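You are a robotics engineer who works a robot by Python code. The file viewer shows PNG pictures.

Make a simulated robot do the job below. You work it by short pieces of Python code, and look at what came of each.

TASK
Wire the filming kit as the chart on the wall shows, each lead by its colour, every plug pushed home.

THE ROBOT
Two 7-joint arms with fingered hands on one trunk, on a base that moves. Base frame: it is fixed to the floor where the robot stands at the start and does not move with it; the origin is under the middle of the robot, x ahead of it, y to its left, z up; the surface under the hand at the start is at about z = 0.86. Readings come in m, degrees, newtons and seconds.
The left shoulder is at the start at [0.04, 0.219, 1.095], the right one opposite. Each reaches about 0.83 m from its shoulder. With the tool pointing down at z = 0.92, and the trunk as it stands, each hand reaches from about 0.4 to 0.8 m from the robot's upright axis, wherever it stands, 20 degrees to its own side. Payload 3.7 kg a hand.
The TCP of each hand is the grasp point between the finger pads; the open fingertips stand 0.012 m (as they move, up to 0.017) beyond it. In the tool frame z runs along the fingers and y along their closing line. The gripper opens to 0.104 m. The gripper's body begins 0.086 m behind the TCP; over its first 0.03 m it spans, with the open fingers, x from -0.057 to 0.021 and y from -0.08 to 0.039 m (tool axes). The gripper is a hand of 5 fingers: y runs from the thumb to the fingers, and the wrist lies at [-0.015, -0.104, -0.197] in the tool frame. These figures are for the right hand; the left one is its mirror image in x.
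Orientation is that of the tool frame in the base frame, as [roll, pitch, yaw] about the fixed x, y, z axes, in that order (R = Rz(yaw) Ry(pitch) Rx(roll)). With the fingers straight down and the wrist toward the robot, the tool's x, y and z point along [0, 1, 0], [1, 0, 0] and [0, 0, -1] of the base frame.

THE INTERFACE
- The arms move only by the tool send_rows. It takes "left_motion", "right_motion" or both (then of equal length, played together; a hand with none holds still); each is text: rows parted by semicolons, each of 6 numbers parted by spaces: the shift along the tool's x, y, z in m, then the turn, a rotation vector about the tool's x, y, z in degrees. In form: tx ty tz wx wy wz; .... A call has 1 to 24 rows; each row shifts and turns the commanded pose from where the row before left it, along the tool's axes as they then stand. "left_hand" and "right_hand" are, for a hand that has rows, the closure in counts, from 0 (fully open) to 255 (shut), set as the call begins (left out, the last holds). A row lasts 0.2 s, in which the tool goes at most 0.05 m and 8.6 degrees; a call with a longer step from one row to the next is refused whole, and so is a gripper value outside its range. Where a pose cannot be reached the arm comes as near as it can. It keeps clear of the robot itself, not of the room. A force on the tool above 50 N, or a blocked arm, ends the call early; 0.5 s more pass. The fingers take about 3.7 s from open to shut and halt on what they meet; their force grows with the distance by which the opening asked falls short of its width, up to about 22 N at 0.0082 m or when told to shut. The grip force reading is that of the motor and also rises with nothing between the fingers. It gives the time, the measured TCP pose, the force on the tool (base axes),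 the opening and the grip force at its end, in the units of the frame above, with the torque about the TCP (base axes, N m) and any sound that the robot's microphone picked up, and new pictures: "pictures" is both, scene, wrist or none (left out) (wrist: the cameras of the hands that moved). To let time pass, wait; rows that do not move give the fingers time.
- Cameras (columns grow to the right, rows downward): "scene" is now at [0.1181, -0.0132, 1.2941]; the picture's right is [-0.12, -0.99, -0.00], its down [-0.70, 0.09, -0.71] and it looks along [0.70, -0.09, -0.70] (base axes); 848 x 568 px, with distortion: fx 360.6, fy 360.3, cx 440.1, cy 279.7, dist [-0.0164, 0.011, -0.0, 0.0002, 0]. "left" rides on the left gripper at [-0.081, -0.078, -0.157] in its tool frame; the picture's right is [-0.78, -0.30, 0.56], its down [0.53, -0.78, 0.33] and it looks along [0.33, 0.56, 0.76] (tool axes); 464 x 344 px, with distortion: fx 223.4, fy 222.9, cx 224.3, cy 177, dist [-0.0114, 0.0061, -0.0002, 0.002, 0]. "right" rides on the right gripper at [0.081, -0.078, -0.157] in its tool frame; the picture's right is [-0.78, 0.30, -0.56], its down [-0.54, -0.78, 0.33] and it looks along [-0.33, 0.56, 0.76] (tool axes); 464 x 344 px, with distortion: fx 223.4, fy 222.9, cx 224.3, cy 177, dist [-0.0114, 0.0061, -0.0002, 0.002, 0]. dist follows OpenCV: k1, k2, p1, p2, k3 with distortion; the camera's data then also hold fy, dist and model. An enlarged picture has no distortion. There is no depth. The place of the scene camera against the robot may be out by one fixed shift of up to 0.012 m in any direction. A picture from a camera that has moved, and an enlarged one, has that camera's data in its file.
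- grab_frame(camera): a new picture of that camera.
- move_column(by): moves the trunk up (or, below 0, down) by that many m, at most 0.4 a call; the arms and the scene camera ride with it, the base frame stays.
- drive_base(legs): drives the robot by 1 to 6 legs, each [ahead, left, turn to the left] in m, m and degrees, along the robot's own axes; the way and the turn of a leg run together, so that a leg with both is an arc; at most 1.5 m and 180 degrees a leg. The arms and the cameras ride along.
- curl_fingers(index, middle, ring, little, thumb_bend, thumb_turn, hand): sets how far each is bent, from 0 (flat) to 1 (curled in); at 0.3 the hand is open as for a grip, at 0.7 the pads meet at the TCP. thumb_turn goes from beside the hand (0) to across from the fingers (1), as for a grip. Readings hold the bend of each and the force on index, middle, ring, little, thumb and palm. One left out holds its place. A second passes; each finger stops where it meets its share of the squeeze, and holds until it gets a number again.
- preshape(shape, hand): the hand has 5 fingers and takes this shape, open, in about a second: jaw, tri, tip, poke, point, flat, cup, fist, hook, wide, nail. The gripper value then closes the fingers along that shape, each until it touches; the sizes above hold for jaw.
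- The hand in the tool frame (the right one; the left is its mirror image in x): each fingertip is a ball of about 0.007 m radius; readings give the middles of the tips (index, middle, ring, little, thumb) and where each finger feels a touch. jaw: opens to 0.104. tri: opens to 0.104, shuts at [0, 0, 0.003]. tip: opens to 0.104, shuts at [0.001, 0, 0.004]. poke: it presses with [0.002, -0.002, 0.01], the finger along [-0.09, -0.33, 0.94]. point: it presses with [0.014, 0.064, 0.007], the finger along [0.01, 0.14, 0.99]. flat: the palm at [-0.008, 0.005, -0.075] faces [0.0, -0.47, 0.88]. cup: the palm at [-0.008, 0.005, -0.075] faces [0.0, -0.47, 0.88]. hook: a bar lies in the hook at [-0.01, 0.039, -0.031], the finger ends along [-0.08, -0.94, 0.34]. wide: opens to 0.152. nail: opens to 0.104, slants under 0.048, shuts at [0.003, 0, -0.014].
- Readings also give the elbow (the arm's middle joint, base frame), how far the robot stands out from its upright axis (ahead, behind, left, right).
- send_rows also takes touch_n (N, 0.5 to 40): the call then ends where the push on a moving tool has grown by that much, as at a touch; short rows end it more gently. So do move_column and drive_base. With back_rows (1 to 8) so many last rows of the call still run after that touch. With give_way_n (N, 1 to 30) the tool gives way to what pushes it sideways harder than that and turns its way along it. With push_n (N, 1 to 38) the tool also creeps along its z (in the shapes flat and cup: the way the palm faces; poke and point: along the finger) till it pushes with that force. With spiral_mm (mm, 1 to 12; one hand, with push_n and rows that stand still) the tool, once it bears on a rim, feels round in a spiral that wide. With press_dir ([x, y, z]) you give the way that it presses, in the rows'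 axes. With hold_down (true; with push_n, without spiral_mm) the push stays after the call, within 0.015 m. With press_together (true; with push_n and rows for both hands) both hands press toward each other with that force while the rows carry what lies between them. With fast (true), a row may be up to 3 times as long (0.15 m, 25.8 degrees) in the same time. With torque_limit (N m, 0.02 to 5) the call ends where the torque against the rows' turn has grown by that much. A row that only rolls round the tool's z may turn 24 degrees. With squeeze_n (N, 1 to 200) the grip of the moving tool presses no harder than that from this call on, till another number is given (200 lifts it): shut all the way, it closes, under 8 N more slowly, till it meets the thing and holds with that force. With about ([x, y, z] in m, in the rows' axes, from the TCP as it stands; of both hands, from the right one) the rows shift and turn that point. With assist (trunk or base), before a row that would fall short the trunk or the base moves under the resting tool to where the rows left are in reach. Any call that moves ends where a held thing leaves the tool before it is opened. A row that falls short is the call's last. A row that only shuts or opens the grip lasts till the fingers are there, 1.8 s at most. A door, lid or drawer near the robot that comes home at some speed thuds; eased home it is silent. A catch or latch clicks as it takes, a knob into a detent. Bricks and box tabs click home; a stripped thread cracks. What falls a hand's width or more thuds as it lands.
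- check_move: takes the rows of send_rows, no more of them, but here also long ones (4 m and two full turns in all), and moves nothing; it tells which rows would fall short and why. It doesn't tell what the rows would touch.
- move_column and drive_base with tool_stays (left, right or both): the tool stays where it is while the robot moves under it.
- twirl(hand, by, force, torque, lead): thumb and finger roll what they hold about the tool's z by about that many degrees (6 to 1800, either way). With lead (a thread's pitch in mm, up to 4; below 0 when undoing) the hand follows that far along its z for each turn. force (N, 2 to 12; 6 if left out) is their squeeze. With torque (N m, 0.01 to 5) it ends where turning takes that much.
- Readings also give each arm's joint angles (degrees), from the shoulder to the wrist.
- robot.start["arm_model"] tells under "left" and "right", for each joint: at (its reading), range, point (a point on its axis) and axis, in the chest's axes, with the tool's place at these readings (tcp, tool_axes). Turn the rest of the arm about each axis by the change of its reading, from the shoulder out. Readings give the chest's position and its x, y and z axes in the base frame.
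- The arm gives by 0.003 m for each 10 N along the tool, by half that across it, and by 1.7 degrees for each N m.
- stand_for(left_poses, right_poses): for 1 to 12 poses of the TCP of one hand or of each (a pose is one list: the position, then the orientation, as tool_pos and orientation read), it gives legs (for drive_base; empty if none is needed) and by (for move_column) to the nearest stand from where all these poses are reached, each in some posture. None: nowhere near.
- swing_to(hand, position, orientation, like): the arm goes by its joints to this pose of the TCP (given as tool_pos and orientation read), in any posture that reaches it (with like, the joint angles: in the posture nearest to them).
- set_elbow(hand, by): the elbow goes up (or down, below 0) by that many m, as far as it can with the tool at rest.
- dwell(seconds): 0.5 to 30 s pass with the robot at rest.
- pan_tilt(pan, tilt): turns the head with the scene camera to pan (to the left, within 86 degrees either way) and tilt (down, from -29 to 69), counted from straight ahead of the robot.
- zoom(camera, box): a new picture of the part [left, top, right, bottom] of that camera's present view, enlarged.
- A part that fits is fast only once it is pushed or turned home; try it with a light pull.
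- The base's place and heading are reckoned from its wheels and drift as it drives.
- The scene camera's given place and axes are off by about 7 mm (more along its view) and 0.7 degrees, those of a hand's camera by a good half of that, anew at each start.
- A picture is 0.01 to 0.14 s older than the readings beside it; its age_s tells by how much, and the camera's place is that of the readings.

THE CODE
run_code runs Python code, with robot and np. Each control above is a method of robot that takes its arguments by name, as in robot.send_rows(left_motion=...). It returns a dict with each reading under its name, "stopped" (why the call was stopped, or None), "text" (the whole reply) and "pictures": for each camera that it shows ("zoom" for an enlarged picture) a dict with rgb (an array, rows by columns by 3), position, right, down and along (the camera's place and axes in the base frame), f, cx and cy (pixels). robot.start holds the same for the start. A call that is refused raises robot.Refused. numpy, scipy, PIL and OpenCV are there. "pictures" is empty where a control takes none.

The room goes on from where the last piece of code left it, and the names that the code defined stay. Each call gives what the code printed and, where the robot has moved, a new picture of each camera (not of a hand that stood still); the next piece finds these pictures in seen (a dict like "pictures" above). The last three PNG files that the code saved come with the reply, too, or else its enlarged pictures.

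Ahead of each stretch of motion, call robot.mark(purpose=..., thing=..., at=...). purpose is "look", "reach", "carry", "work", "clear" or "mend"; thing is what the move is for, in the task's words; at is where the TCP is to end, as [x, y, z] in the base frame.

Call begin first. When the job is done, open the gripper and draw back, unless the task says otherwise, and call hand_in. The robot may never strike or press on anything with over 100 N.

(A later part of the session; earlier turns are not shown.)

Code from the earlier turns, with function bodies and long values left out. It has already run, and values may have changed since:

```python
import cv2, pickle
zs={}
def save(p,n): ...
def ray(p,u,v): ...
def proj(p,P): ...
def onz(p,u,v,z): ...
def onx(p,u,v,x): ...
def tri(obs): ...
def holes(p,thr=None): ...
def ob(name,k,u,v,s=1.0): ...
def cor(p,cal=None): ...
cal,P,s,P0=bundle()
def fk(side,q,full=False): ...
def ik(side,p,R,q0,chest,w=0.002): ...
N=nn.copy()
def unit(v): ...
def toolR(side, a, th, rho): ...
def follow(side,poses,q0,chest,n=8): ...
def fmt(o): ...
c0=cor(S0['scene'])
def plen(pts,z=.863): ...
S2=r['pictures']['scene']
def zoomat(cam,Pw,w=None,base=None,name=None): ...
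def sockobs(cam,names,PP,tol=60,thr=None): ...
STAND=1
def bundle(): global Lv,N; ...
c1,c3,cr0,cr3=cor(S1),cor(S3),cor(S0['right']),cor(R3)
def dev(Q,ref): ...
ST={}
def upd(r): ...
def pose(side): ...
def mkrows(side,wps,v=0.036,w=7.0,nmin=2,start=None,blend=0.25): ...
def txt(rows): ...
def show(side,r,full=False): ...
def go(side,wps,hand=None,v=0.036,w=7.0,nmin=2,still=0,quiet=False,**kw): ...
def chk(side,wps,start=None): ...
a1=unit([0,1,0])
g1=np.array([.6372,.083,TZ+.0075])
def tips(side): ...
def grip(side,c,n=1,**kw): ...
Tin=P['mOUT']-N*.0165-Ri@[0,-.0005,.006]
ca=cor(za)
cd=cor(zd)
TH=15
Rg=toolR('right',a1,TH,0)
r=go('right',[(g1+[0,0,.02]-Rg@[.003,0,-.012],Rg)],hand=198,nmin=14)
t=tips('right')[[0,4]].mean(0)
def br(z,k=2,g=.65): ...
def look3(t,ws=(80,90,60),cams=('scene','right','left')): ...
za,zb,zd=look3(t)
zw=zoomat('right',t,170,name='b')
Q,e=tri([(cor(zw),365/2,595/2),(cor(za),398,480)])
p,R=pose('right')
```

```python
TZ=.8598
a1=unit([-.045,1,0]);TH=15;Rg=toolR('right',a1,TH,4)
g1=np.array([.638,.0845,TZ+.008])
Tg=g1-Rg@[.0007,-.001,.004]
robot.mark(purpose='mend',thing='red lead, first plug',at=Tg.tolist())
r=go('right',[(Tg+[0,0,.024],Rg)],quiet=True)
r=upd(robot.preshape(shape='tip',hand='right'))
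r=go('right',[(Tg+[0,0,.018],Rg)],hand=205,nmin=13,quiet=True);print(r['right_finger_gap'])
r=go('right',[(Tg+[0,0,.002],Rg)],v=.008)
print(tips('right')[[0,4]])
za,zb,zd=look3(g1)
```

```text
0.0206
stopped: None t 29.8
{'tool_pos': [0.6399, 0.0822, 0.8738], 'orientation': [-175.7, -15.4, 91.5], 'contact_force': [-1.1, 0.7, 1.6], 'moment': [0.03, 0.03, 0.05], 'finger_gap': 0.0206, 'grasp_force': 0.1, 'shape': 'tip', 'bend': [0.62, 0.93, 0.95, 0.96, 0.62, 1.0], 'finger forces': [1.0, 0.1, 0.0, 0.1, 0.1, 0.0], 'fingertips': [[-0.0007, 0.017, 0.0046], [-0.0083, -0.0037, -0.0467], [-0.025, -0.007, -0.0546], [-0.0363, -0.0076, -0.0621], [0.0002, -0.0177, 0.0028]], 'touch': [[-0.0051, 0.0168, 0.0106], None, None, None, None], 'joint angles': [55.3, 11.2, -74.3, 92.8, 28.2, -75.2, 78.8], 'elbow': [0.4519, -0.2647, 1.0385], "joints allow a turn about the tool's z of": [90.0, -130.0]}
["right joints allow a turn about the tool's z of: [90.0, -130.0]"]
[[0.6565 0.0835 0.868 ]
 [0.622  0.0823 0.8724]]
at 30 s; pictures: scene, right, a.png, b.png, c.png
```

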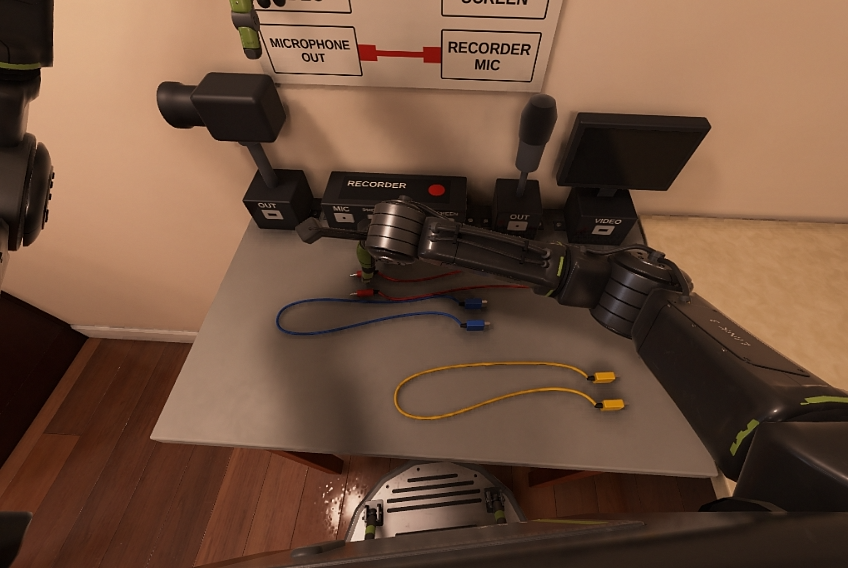

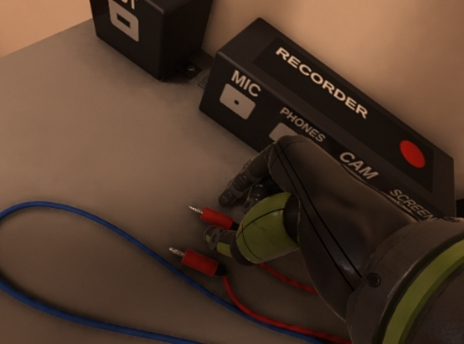

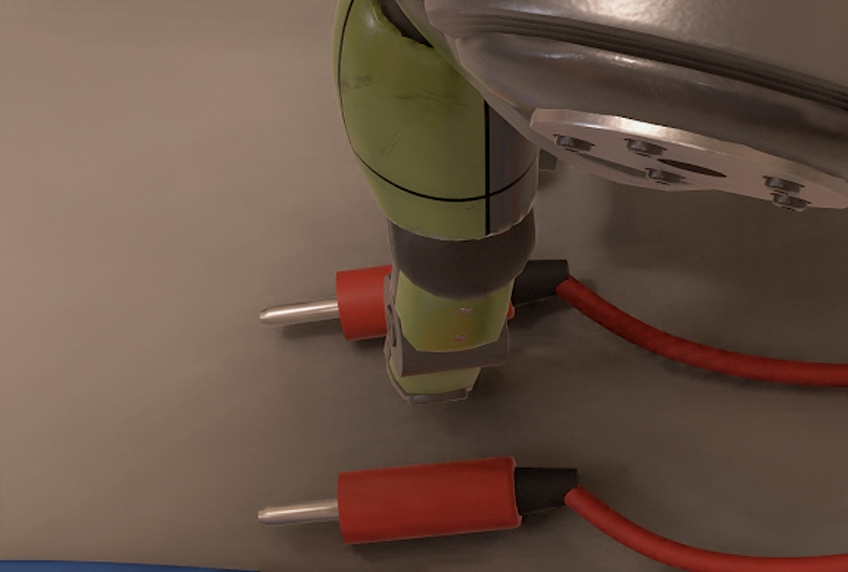

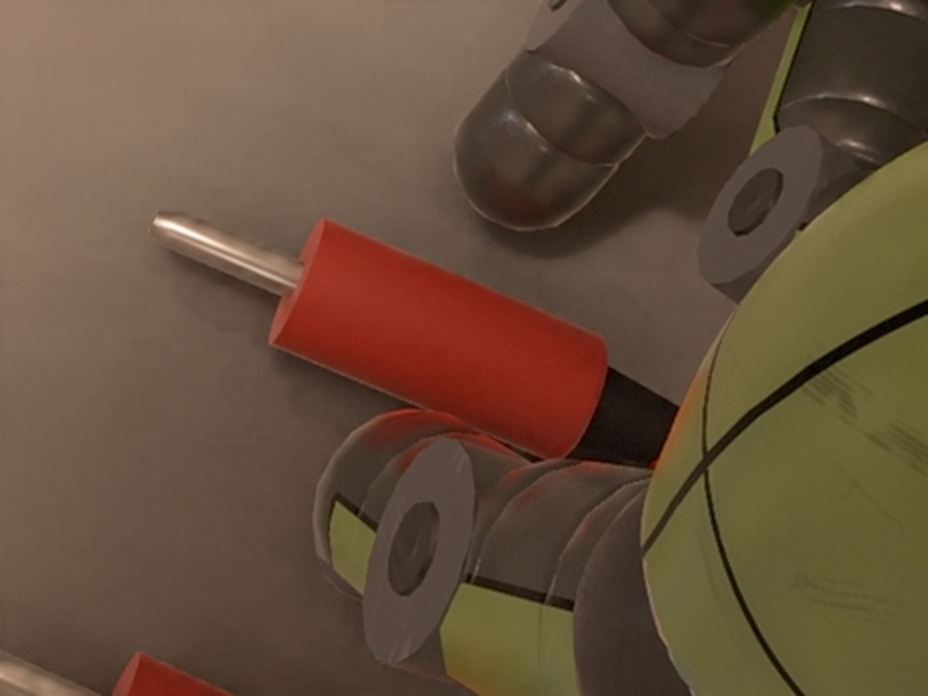

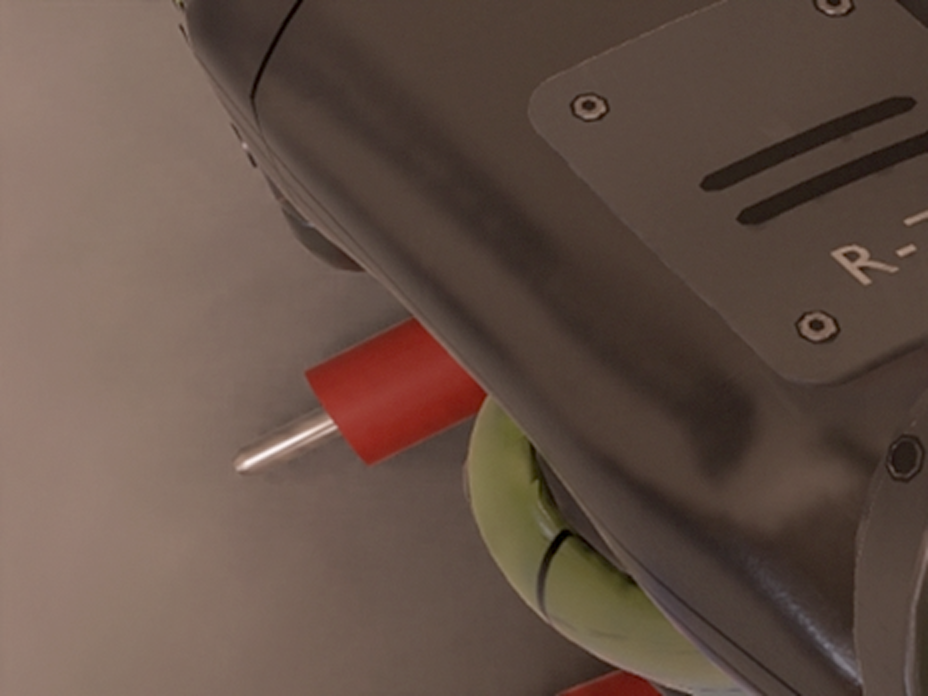

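```python
p,R=pose('right');Rg=toolR('right',a1,TH,0.5)
r=go('right',[(p+[-.0005,0,-.0015],Rg)],push_n=3,press_dir=(R.T@[0,0,-1]).tolist(),still=2)
print(tips('right')[[0,4]])
p,R=pose('right')
r=grip('right',255,n=2,squeeze_n=5,push_n=3,press_dir=(R.T@[0,0,-1]).tolist())
print(tips('right')[[0,4]])
za,zb,zd=look3(g1)
```

```text
stopped: None t 30.9
{'tool_pos': [0.6387, 0.0827, 0.8737], 'orientation': [-179.7, -14.9, 92.4], 'contact_force': [0.3, -0.9, 4.2], 'mean force': [-0.65, 0.1, 3.32], 'moment': [-0.05, 0.05, 0.03], 'finger_gap': 0.0206, 'grasp_force': 0.1, 'shape': 'tip', 'bend': [0.62, 0.93, 0.95, 0.96, 0.62, 1.0], 'finger forces': [1.1, 0.0, 0.1, 0.0, 2.8, 0.0], 'fingertips': [[-0.0007, 0.017, 0.0046], [-0.0083, -0.0037, -0.0467], [-0.025, -0.007, -0.0546], [-0.0363, -0.0076, -0.0621], [0.0002, -0.0177, 0.0028]], 'touch': [[-0.0048, 0.0174, 0.0114], None, None, None, [-0.0054, -0.0195, 0.0113]], 'joint angles': [54.4, 11.7, -75.6, 94.7, 23.3, -74.8, 80.5], 'elbow': [0.4512, -0.2682, 1.0337], "joints allow a turn about the tool's z of": [90.0, -60.0]}
["right joints allow a turn about the tool's z of: [90.0, -60.0]"]
[[0.6556 0.0839 0.869 ]
 [0.621  0.0828 0.8711]]
stopped: None t 32.4
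{'tool_pos': [0.6385, 0.0825, 0.8742], 'orientation': [-179.5, -14.9, 92.5], 'contact_force': [-0.5, 0.4, 2.1], 'mean force': [-0.32, 0.17, 2.93], 'moment': [0.01, 0.06, -0.02], 'finger_gap': 0.0032, 'grasp_force': 4.8, 'shape': 'tip', 'bend': [0.67, 0.97, 0.99, 1.0, 0.68, 1.0], 'finger forces': [6.1, 0.1, 0.1, 0.0, 8.1, 0.0], 'fingertips': [[0.0007, 0.0083, 0.0049], [-0.0089, -0.0046, -0.0527], [-0.0242, -0.0065, -0.0607], [-0.0359, -0.0076, -0.0675], [-0.0003, -0.0132, 0.0044]], 'touch': [[0.0021, 0.0047, 0.0046], None, None, None, [-0.0012, -0.0088, 0.0068]], 'joint angles': [54.5, 11.7, -75.5, 94.8, 23.5, -75.0, 80.5], 'elbow': [0.4512, -0.2682, 1.0337], "joints allow a turn about the tool's z of": [90.0, -60.0]}
["right joints allow a turn about the tool's z of: [90.0, -60.0]"]
[[0.6467 0.0848 0.8696]
 [0.6252 0.0827 0.87  ]]
at 32 s; pictures: scene, right, a.png, b.png, c.png
```

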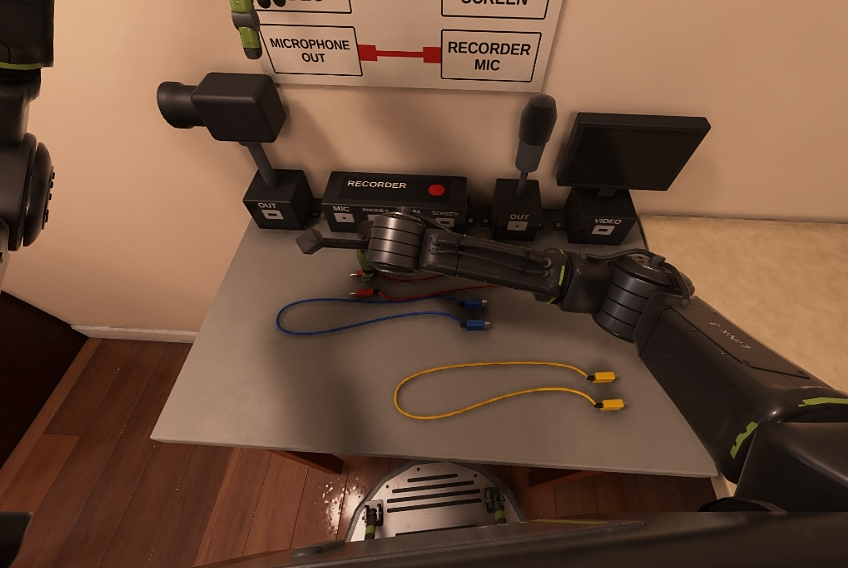

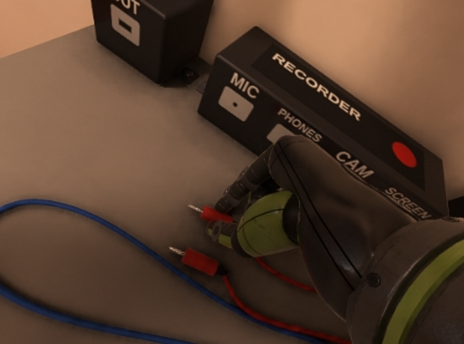

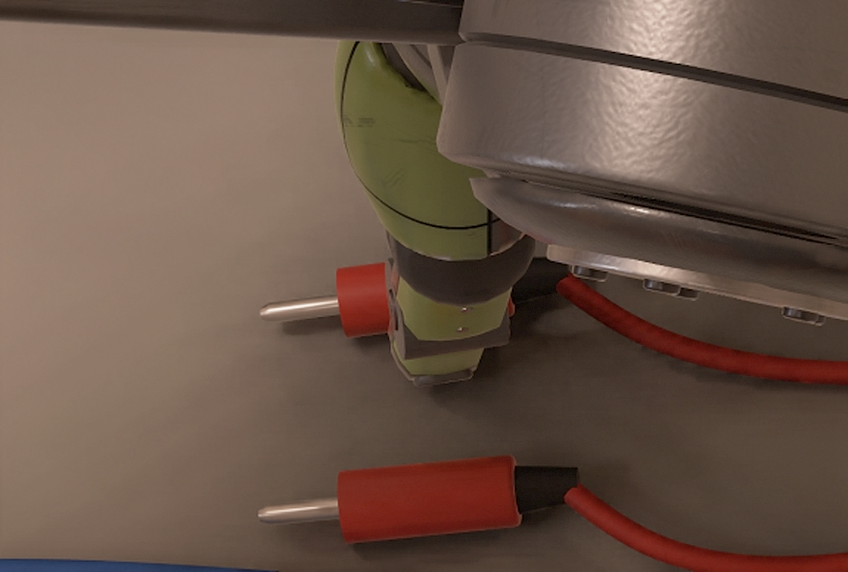

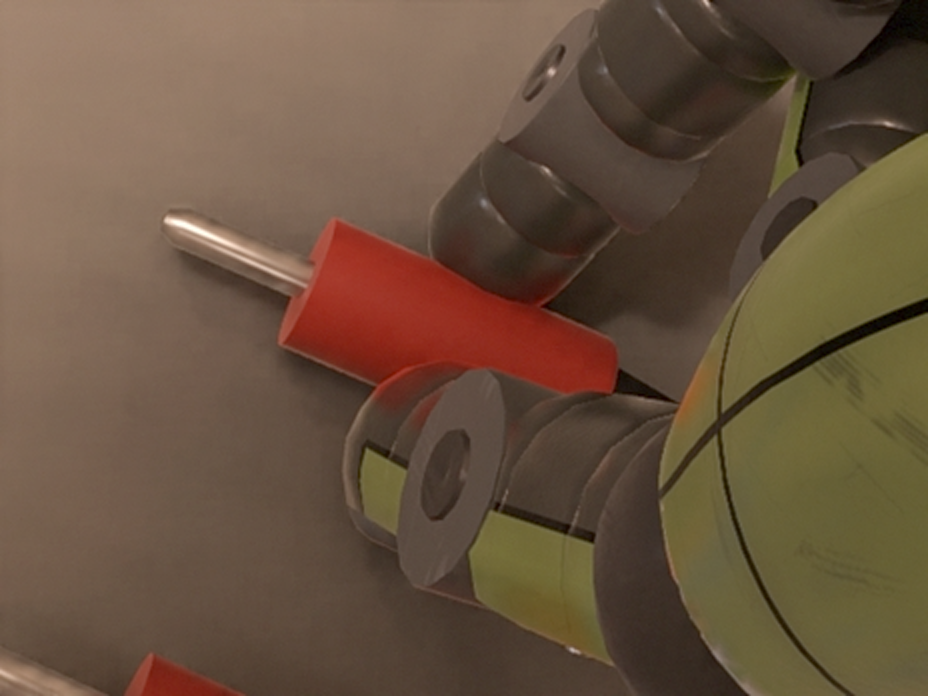

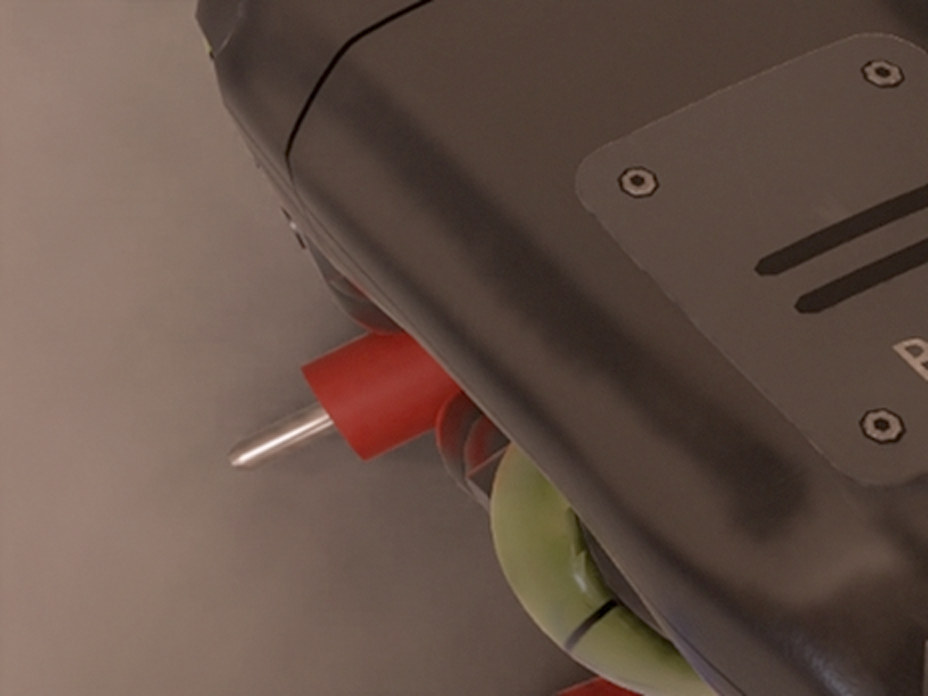

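```python
def rel(side,d,n=1,rot=None,still=0,quiet=False,hand=None,**kw):
    p,R=pose(side);row=np.r_[R.T@np.array(d,float)/n,np.zeros(3) if rot is None else R.T@np.array(rot,float)/n]
    a={side+'_motion':txt([row]*n+[np.zeros(6)]*still)}
    if hand is not None: a[side+'_hand']=hand
    r=upd(robot.send_rows(**a,**kw))
    if not quiet: show(side,r)
    return r
def show(side,r,full=False):
    print('stopped:',r['stopped'],'t',r['time'])
    print({k[len(side)+1:]:v for k,v in r.items() if k.startswith(side) and 'allow' not in k and 'shape' not in k})
    ex=[l for l in r['text'].split('\n') if not l.startswith(('left','right','time','trunk','robot x','stands','chest','head','stopped'))]
    if ex: print(ex)
robot.mark(purpose='carry',thing='red lead, plug to microphone OUT',at=Tin.tolist())
r=rel('right',[0,0,.012],2)
za,zb,zd=look3(g1+[0,0,.01])
```

```text
stopped: stopped in row 2 (right hand): the held thing left the tool; the commanded pose is now the measured one t 33.5
{'tool_pos': [0.6376, 0.0814, 0.8826], 'orientation': [-179.8, -14.6, 92.4], 'contact_force': [0.5, 0.4, -0.1], 'moment': [0.03, -0.03, 0.01], 'finger_gap': 0.0001, 'grasp_force': 0.1, 'bend': [0.7, 0.95, 0.97, 0.98, 0.7, 1.0], 'finger forces': [0.0, 0.0, 0.0, 0.1, 0.0, 0.0], 'fingertips': [[0.0005, 0.005, 0.0041], [-0.0086, -0.0038, -0.0493], [-0.0247, -0.0073, -0.0582], [-0.0359, -0.0076, -0.0645], [0.0005, -0.0079, 0.0023]], 'joint angles': [55.2, 11.6, -74.9, 95.9, 23.9, -76.6, 80.4], 'elbow': [0.4508, -0.268, 1.0393]}
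at 34 s; pictures: scene, right, a.png, b.png, c.png
```

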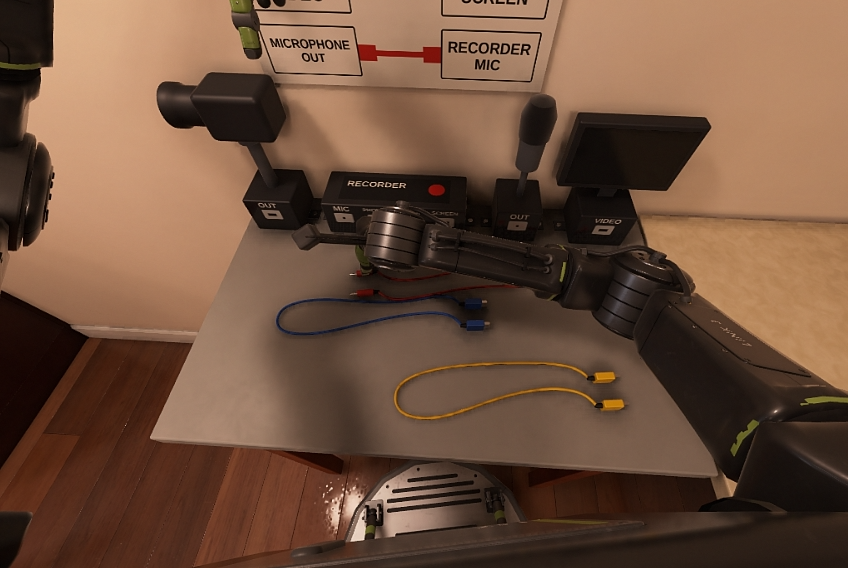

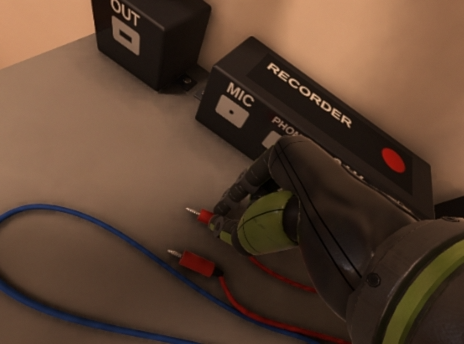

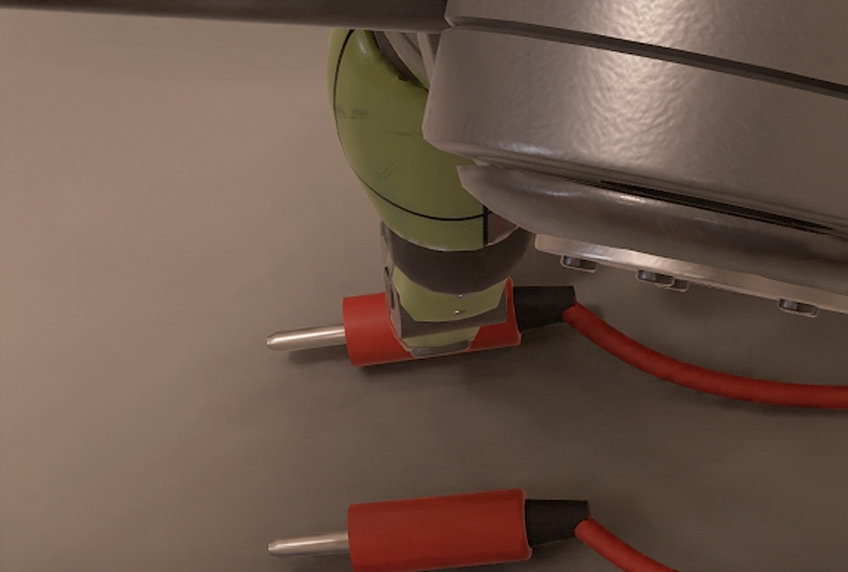

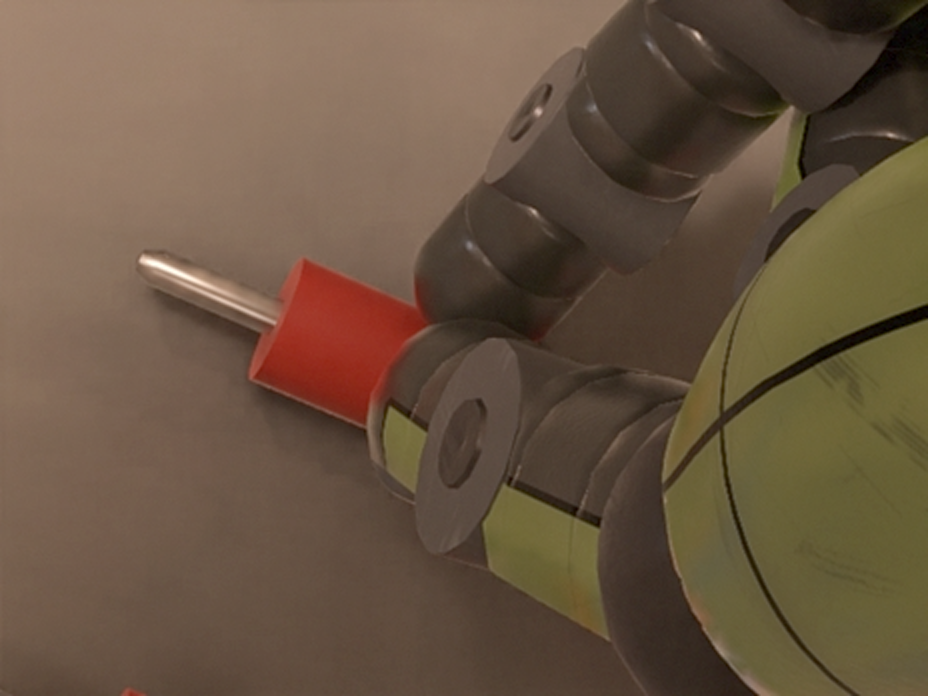

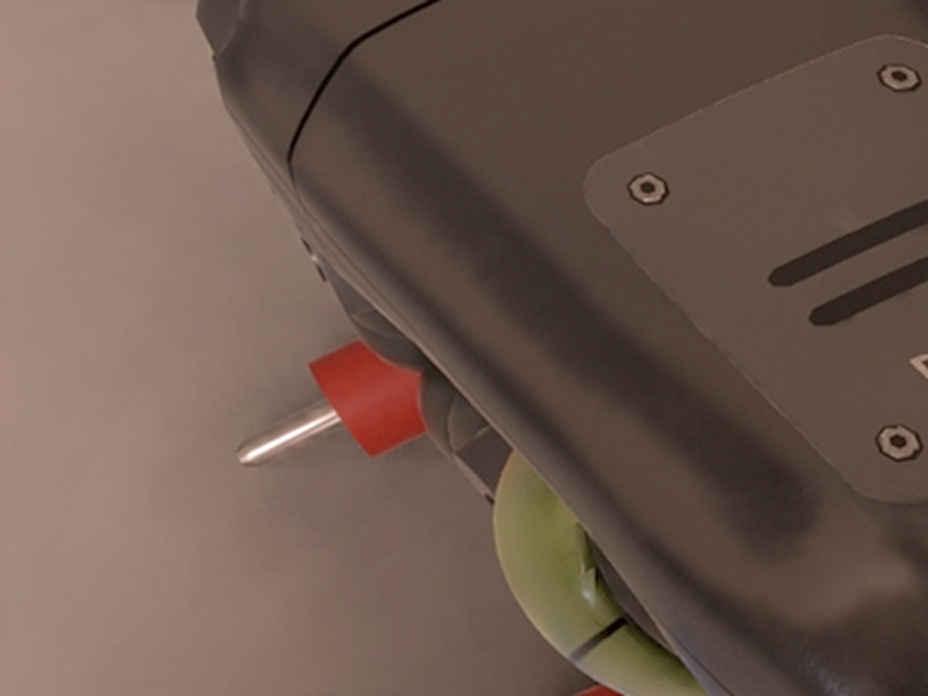

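```python
NP=np.array([.003,0,-.011])
R0=toolR('right',a1,3,0);T0=np.array([.655,.08,.866])-R0@NP
ch=np.array(ST['chest position'])
for s_,th,rho in [('mOUT',0,-5),('mOUT',0,3),('mOUT',8,0),('MIC',0,30),('MIC',0,45),('MIC',8,40)]:
    Ri=toolR('right',N,th,rho);T=P[s_]-N*.02-Ri@NP
    print(s_,th,rho,'cam',dev(T+Ri@[.081,-.078,-.157],s_))
    chk('right',[(T0+[0,0,.03],R0),(T0+[0,0,.07],R0),(T-N*.05,Ri),(T,Ri)])
    print(fmt(follow('right',[(T0,R0),(T,Ri)],ST['right_joint angles'],ch,5)[1]))
# wall distance
Lp=robot.grab_frame(camera='left')['pictures']['left'];Lp['cam']='left'
for ob_ in ([(c3,351,76),(c1,359,270),(c0,346,71)],[(c3,530,82),(c1,488,270),(c0,495,72)]):
    Q,e=tri(ob_);print(dev(Q,'MIC'),e)
print(dev(onz(cor(S2),100,293,0),'MIC'))
```

```text
mOUT 0 -5 cam [0.058 0.09  0.139]
every row is in reach
right fingertips at the last pose, as now bent (base frame): [[0.667, -0.195, 0.892], [0.66, -0.181, 0.945], [0.643, -0.174, 0.953], [0.633, -0.171, 0.959], [0.668, -0.182, 0.892]]
[79, 17, -97, 72, 65, -115, 153] e0.0 r0.0 w0.0 elb[ 0.49 -0.29  1.15]
mOUT 0 3 cam [0.058 0.07  0.15 ]
every row is in reach
right fingertips at the last pose, as now bent (base frame): [[0.667, -0.193, 0.891], [0.659, -0.186, 0.946], [0.642, -0.181, 0.954], [0.632, -0.178, 0.96], [0.668, -0.18, 0.893]]
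[74, 22, -86, 77, 60, -115, 151] e0.0 r0.0 w0.0 elb[ 0.48 -0.32  1.13]
mOUT 8 0 cam [0.037 0.078 0.155]
every row is in reach
right fingertips at the last pose, as now bent (base frame): [[0.669, -0.194, 0.891], [0.654, -0.183, 0.943], [0.637, -0.177, 0.949], [0.625, -0.174, 0.953], [0.67, -0.181, 0.892]]
[74, 23, -89, 82, 55, -115, 159] e0.0 r0.0 w0.0 elb[ 0.48 -0.32  1.13]
MIC 0 30 cam [ 0.058 -0.005  0.165]
right hand would fall short: row 4 (row 4: joint 2 at its end (1 is at the shoulder); short by 0.023 m and 0.0 degrees; no clear posture reaches the last pose from here; it does with the base 0.1 m ahead and 0.0 to the left; it does with the tool turned by [30.0, -5.0, 0.0] degrees about the base axes; with assist the robot looks for a place from which the rows are in reach)
right fingertips at the last pose, as now bent (base frame): [[0.718, 0.127, 0.892], [0.706, 0.109, 0.943], [0.689, 0.11, 0.951], [0.678, 0.11, 0.957], [0.719, 0.137, 0.899]]
[79, -23, -88, 21, 77, -87, 144] e5.6 r1.7 w5.6 elb[ 0.47 -0.08  1.16]
MIC 0 45 cam [ 0.058 -0.048  0.158]
every row is in reach
right fingertips at the last pose, as now bent (base frame): [[0.718, 0.131, 0.893], [0.704, 0.1, 0.938], [0.687, 0.1, 0.945], [0.676, 0.098, 0.95], [0.719, 0.139, 0.903]]
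[59, -19, -34, 42, 26, -95, 137] e0.0 r0.0 w0.0 elb[ 0.46 -0.1   1.08]
MIC 8 40 cam [ 0.037 -0.04   0.169]
every row is in reach
right fingertips at the last pose, as now bent (base frame): [[0.72, 0.129, 0.892], [0.7, 0.105, 0.938], [0.682, 0.107, 0.944], [0.67, 0.107, 0.948], [0.721, 0.139, 0.901]]
[56, -23, -32, 45, 12, -97, 143] e0.0 r0.0 w0.0 elb[ 0.44 -0.09  1.07]
[ 0.093 -0.048  0.211] [np.float64(8.1), np.float64(3.5), np.float64(4.7)]
[ 0.095 -0.304  0.211] [np.float64(0.5), np.float64(1.4), np.float64(1.0)]
[ 0.087  1.232 -0.906]
at 34 s; pictures: scene
```

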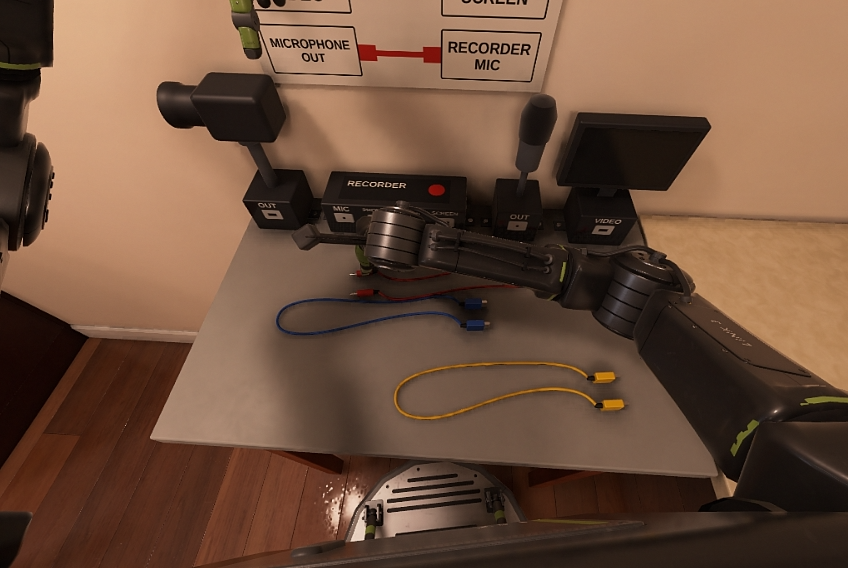

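```python
TH=5;Rg=toolR('right',a1,TH,0)
thb=np.array([.0034,-.0186,-.0144])
def Tth(dx,h): return np.array([.638+dx,.0805,.8608+h])-Rg@thb
robot.mark(purpose='mend',thing='red lead, first plug',at=Tth(0,.009).tolist())
p,R=pose('right')
r=go('right',[(p+[0,0,.013],Rg)],quiet=True)
r=upd(robot.preshape(shape='nail',hand='right'))
r=go('right',[(Tth(-.015,.04),Rg)],hand=198,nmin=12,quiet=True);print(r['right_finger_gap'],r['right_fingertips'])
r=go('right',[(Tth(-.0145,.022),Rg)],v=.01,quiet=True);print(tips('right')[[0,4]])
r=go('right',[(Tth(-.0125,.015),Rg),(Tth(-.005,.0115),Rg),(Tth(.004,.0105),Rg)],v=.004,touch_n=4)
print(tips('right')[[0,4]])
za,zb,zd=look3(tips('right')[[0,4]].mean(0),ws=(80,130,76))
```

```text
0.0245 [[0.0021, 0.019, -0.0131], [-0.0089, -0.0042, -0.0472], [-0.0242, -0.007, -0.0552], [-0.0368, -0.008, -0.0617], [0.0017, -0.0192, -0.0144]]
[[0.6596 0.0797 0.8816]
 [0.6215 0.0775 0.8831]]
stopped: None t 42.9
{'tool_pos': [0.6612, 0.0805, 0.8561], 'orientation': [179.9, -4.9, 92.5], 'contact_force': [-0.8, 0.0, 0.4], 'moment': [0.01, 0.0, 0.0], 'finger_gap': 0.0245, 'grasp_force': 0.0, 'bend': [0.71, 0.93, 0.95, 0.96, 0.5, 1.0], 'finger forces': [0.0, 0.1, 0.0, 0.0, 0.1, 0.1], 'fingertips': [[0.0021, 0.019, -0.0131], [-0.0089, -0.0042, -0.0472], [-0.0242, -0.007, -0.0552], [-0.0368, -0.008, -0.0617], [0.0017, -0.0192, -0.0144]], 'joint angles': [57.7, 5.9, -78.9, 84.8, 22.8, -78.1, 76.2], 'elbow': [0.4608, -0.2377, 1.0426]}
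[[0.6801 0.0823 0.8694]
 [0.642  0.0801 0.8706]]
at 43 s; pictures: scene, right, a.png, b.png, c.png
```

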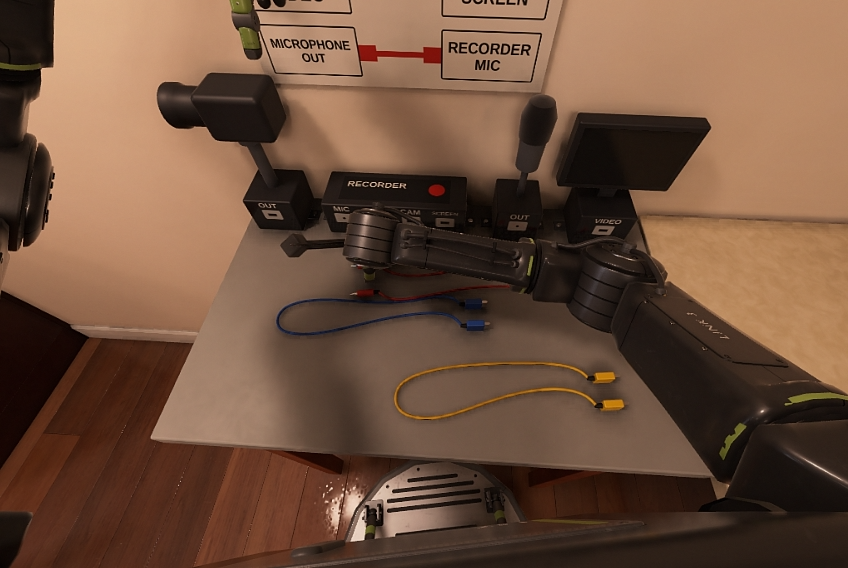

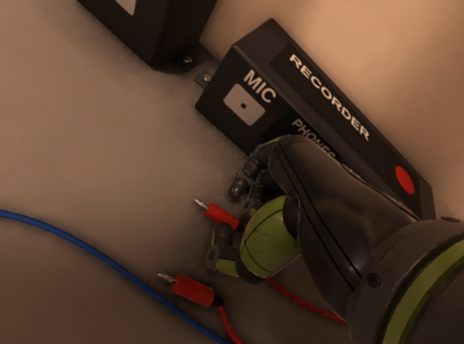

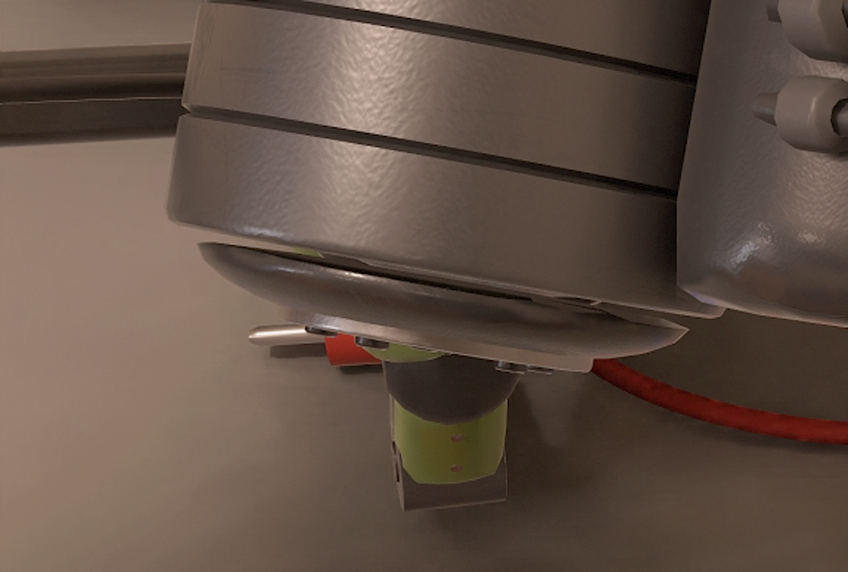

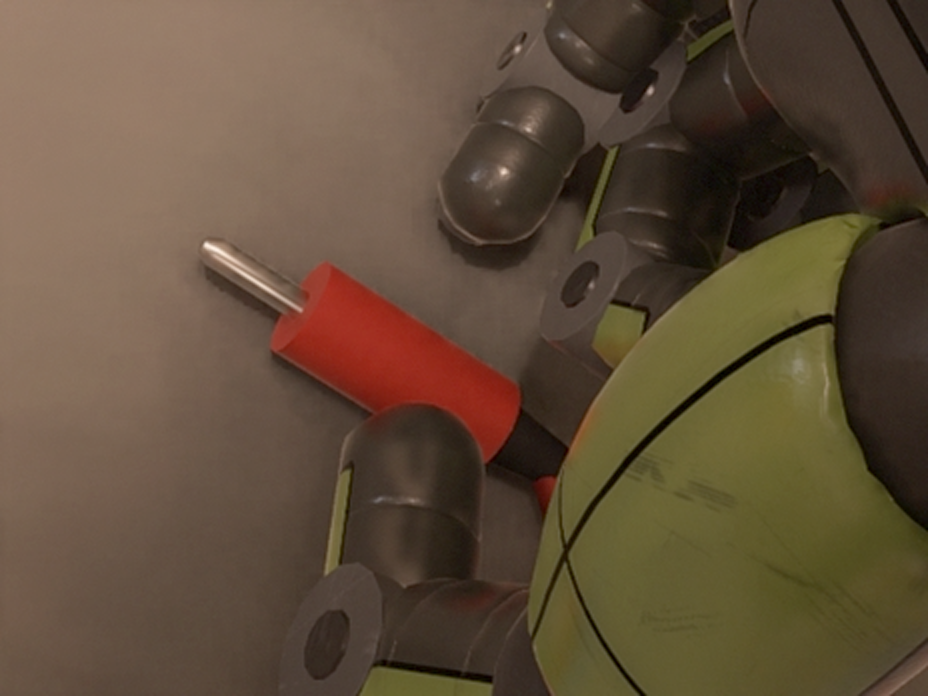

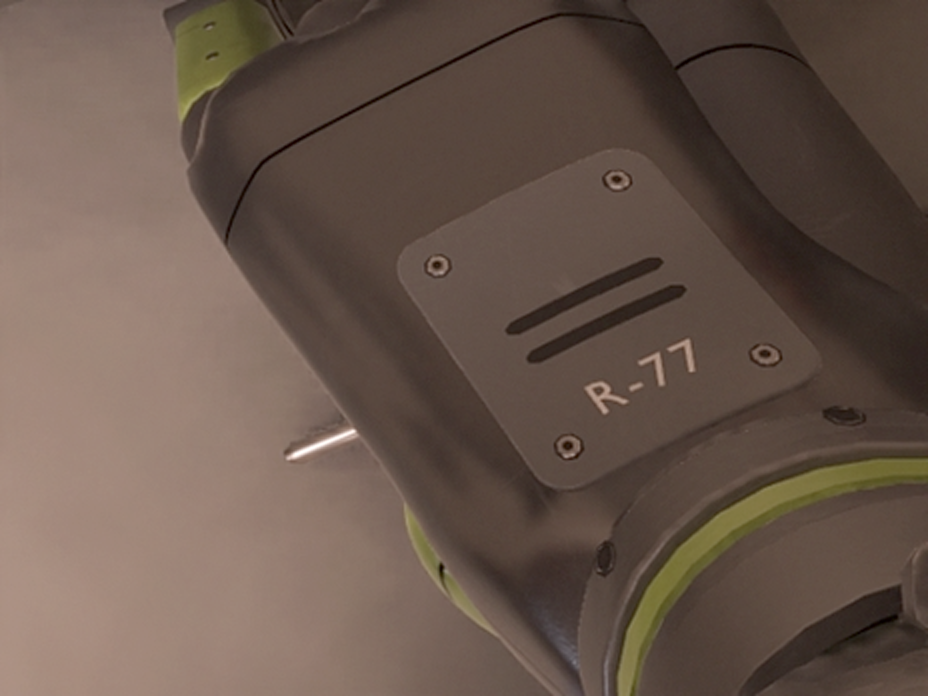

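```python
cb=cor(zb);A=[onz(cb,u/2,v/2,.867) for u,v in [(200,248),(301,305),(550,468)]];print(A,unit(A[0]-A[2]))
r=rel('right',[-.004,0,-.0008],2,quiet=True)
p,R=pose('right');dn=(R.T@[0,0,-1]).tolist()
r=rel('right',[0,0,0],3,push_n=3,press_dir=dn)
r=grip('right',255,n=2,squeeze_n=5,push_n=3,press_dir=dn)
print(tips('right')[[0,4]])
zb=zoomat('right',tips('right')[[0,4]].mean(0),100);save(br(zb),'b')
```

```text
[array([0.6555, 0.1144, 0.867 ]), array([0.656 , 0.1012, 0.867 ]), array([0.6548, 0.0655, 0.867 ])] [0.0149 0.9999 0.    ]
stopped: None t 44.6
{'tool_pos': [0.6575, 0.0807, 0.8521], 'orientation': [179.9, -4.9, 92.5], 'contact_force': [0.8, -0.2, 3.6], 'mean force': [-0.12, 0.11, 1.27], 'moment': [0.0, 0.01, 0.01], 'finger_gap': 0.0241, 'grasp_force': 0.0, 'bend': [0.71, 0.93, 0.95, 0.96, 0.5, 1.0], 'finger forces': [1.8, 0.0, 0.1, 0.1, 1.8, 0.0], 'fingertips': [[0.0027, 0.0187, -0.0138], [-0.0089, -0.0042, -0.0472], [-0.0242, -0.007, -0.0552], [-0.0368, -0.008, -0.0617], [0.0017, -0.0192, -0.0144]], 'touch': [[0.0033, 0.017, -0.0066], None, None, None, [-0.0029, -0.0219, -0.0077]], 'joint angles': [57.2, 5.9, -79.1, 85.0, 22.2, -78.1, 76.6], 'elbow': [0.4587, -0.2355, 1.0439]}
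stopped: None t 46.3
{'tool_pos': [0.6577, 0.0802, 0.8521], 'orientation': [179.8, -4.9, 92.5], 'contact_force': [0.5, -1.0, 2.0], 'mean force': [0.52, -0.28, 2.24], 'moment': [0.0, -0.03, -0.02], 'finger_gap': 0.0078, 'grasp_force': 5.3, 'bend': [0.75, 0.97, 0.99, 1.0, 0.5, 1.0], 'finger forces': [6.0, 0.0, 0.0, 0.0, 4.2, 0.1], 'fingertips': [[0.0032, 0.0097, -0.0143], [-0.0087, -0.0034, -0.0537], [-0.0256, -0.0069, -0.0621], [-0.0362, -0.0082, -0.0667], [0.0035, -0.0128, -0.0162]], 'touch': [[0.0041, 0.0064, -0.0113], None, None, None, [0.0035, -0.0074, -0.0143]], 'joint angles': [57.1, 6.0, -79.1, 85.1, 22.2, -78.1, 76.6], 'elbow': [0.4587, -0.2355, 1.0439]}
[[0.6673 0.0826 0.8667]
 [0.6448 0.0817 0.8685]]
at 46 s; pictures: scene, right, b.png
```

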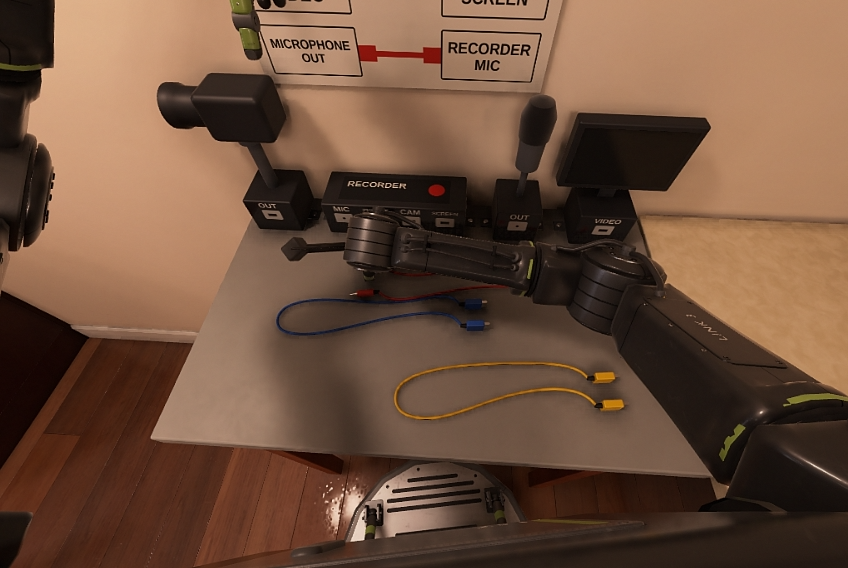

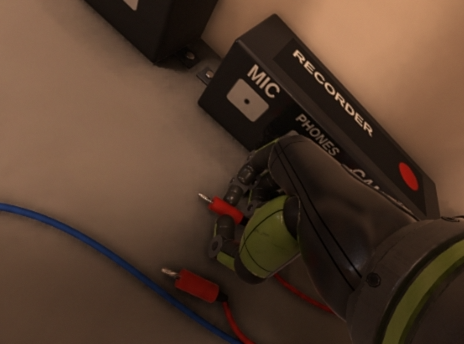

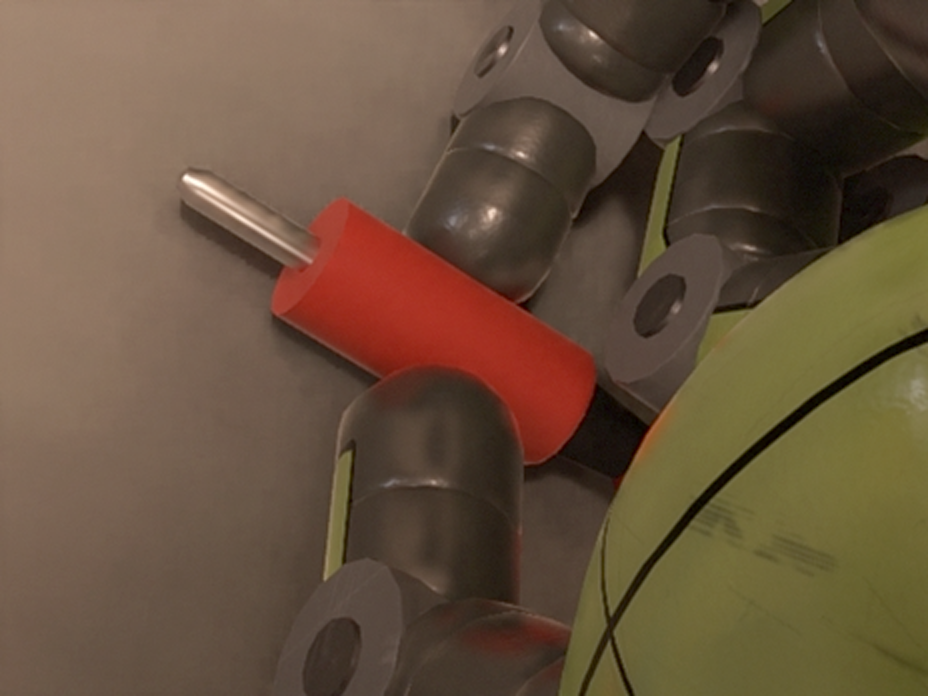

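```python
Ri=toolR('right',N,3,0);Tin=P['mOUT']-N*.019-Ri@NP
robot.mark(purpose='carry',thing='red lead, plug to microphone OUT',at=Tin.tolist())
r=rel('right',[-.002,-.002,.032],4)
za,zb,zd=look3(tips('right')[[0,4]].mean(0)+[0,.005,0],ws=(80,100,76))
```

```text
stopped: None t 47.5
{'tool_pos': [0.6568, 0.0792, 0.8844], 'orientation': [179.9, -5.0, 92.7], 'contact_force': [-0.4, -1.0, 0.6], 'moment': [0.01, 0.03, 0.05], 'finger_gap': 0.0058, 'grasp_force': 5.1, 'bend': [0.75, 0.99, 1.0, 1.0, 0.5, 1.0], 'finger forces': [4.8, 0.0, 0.0, 0.1, 5.0, 0.2], 'fingertips': [[0.0026, 0.0089, -0.0134], [-0.0096, -0.0032, -0.0569], [-0.0254, -0.0047, -0.0636], [-0.0371, -0.0059, -0.0692], [0.0028, -0.0124, -0.0147]], 'touch': [[-0.0003, 0.0041, -0.0082], None, None, None, [-0.0009, -0.0081, -0.0078]], 'joint angles': [59.2, 6.4, -77.0, 88.7, 24.3, -82.4, 75.6], 'elbow': [0.4631, -0.2391, 1.0536]}
at 48 s; pictures: scene, right, a.png, b.png, c.png
```

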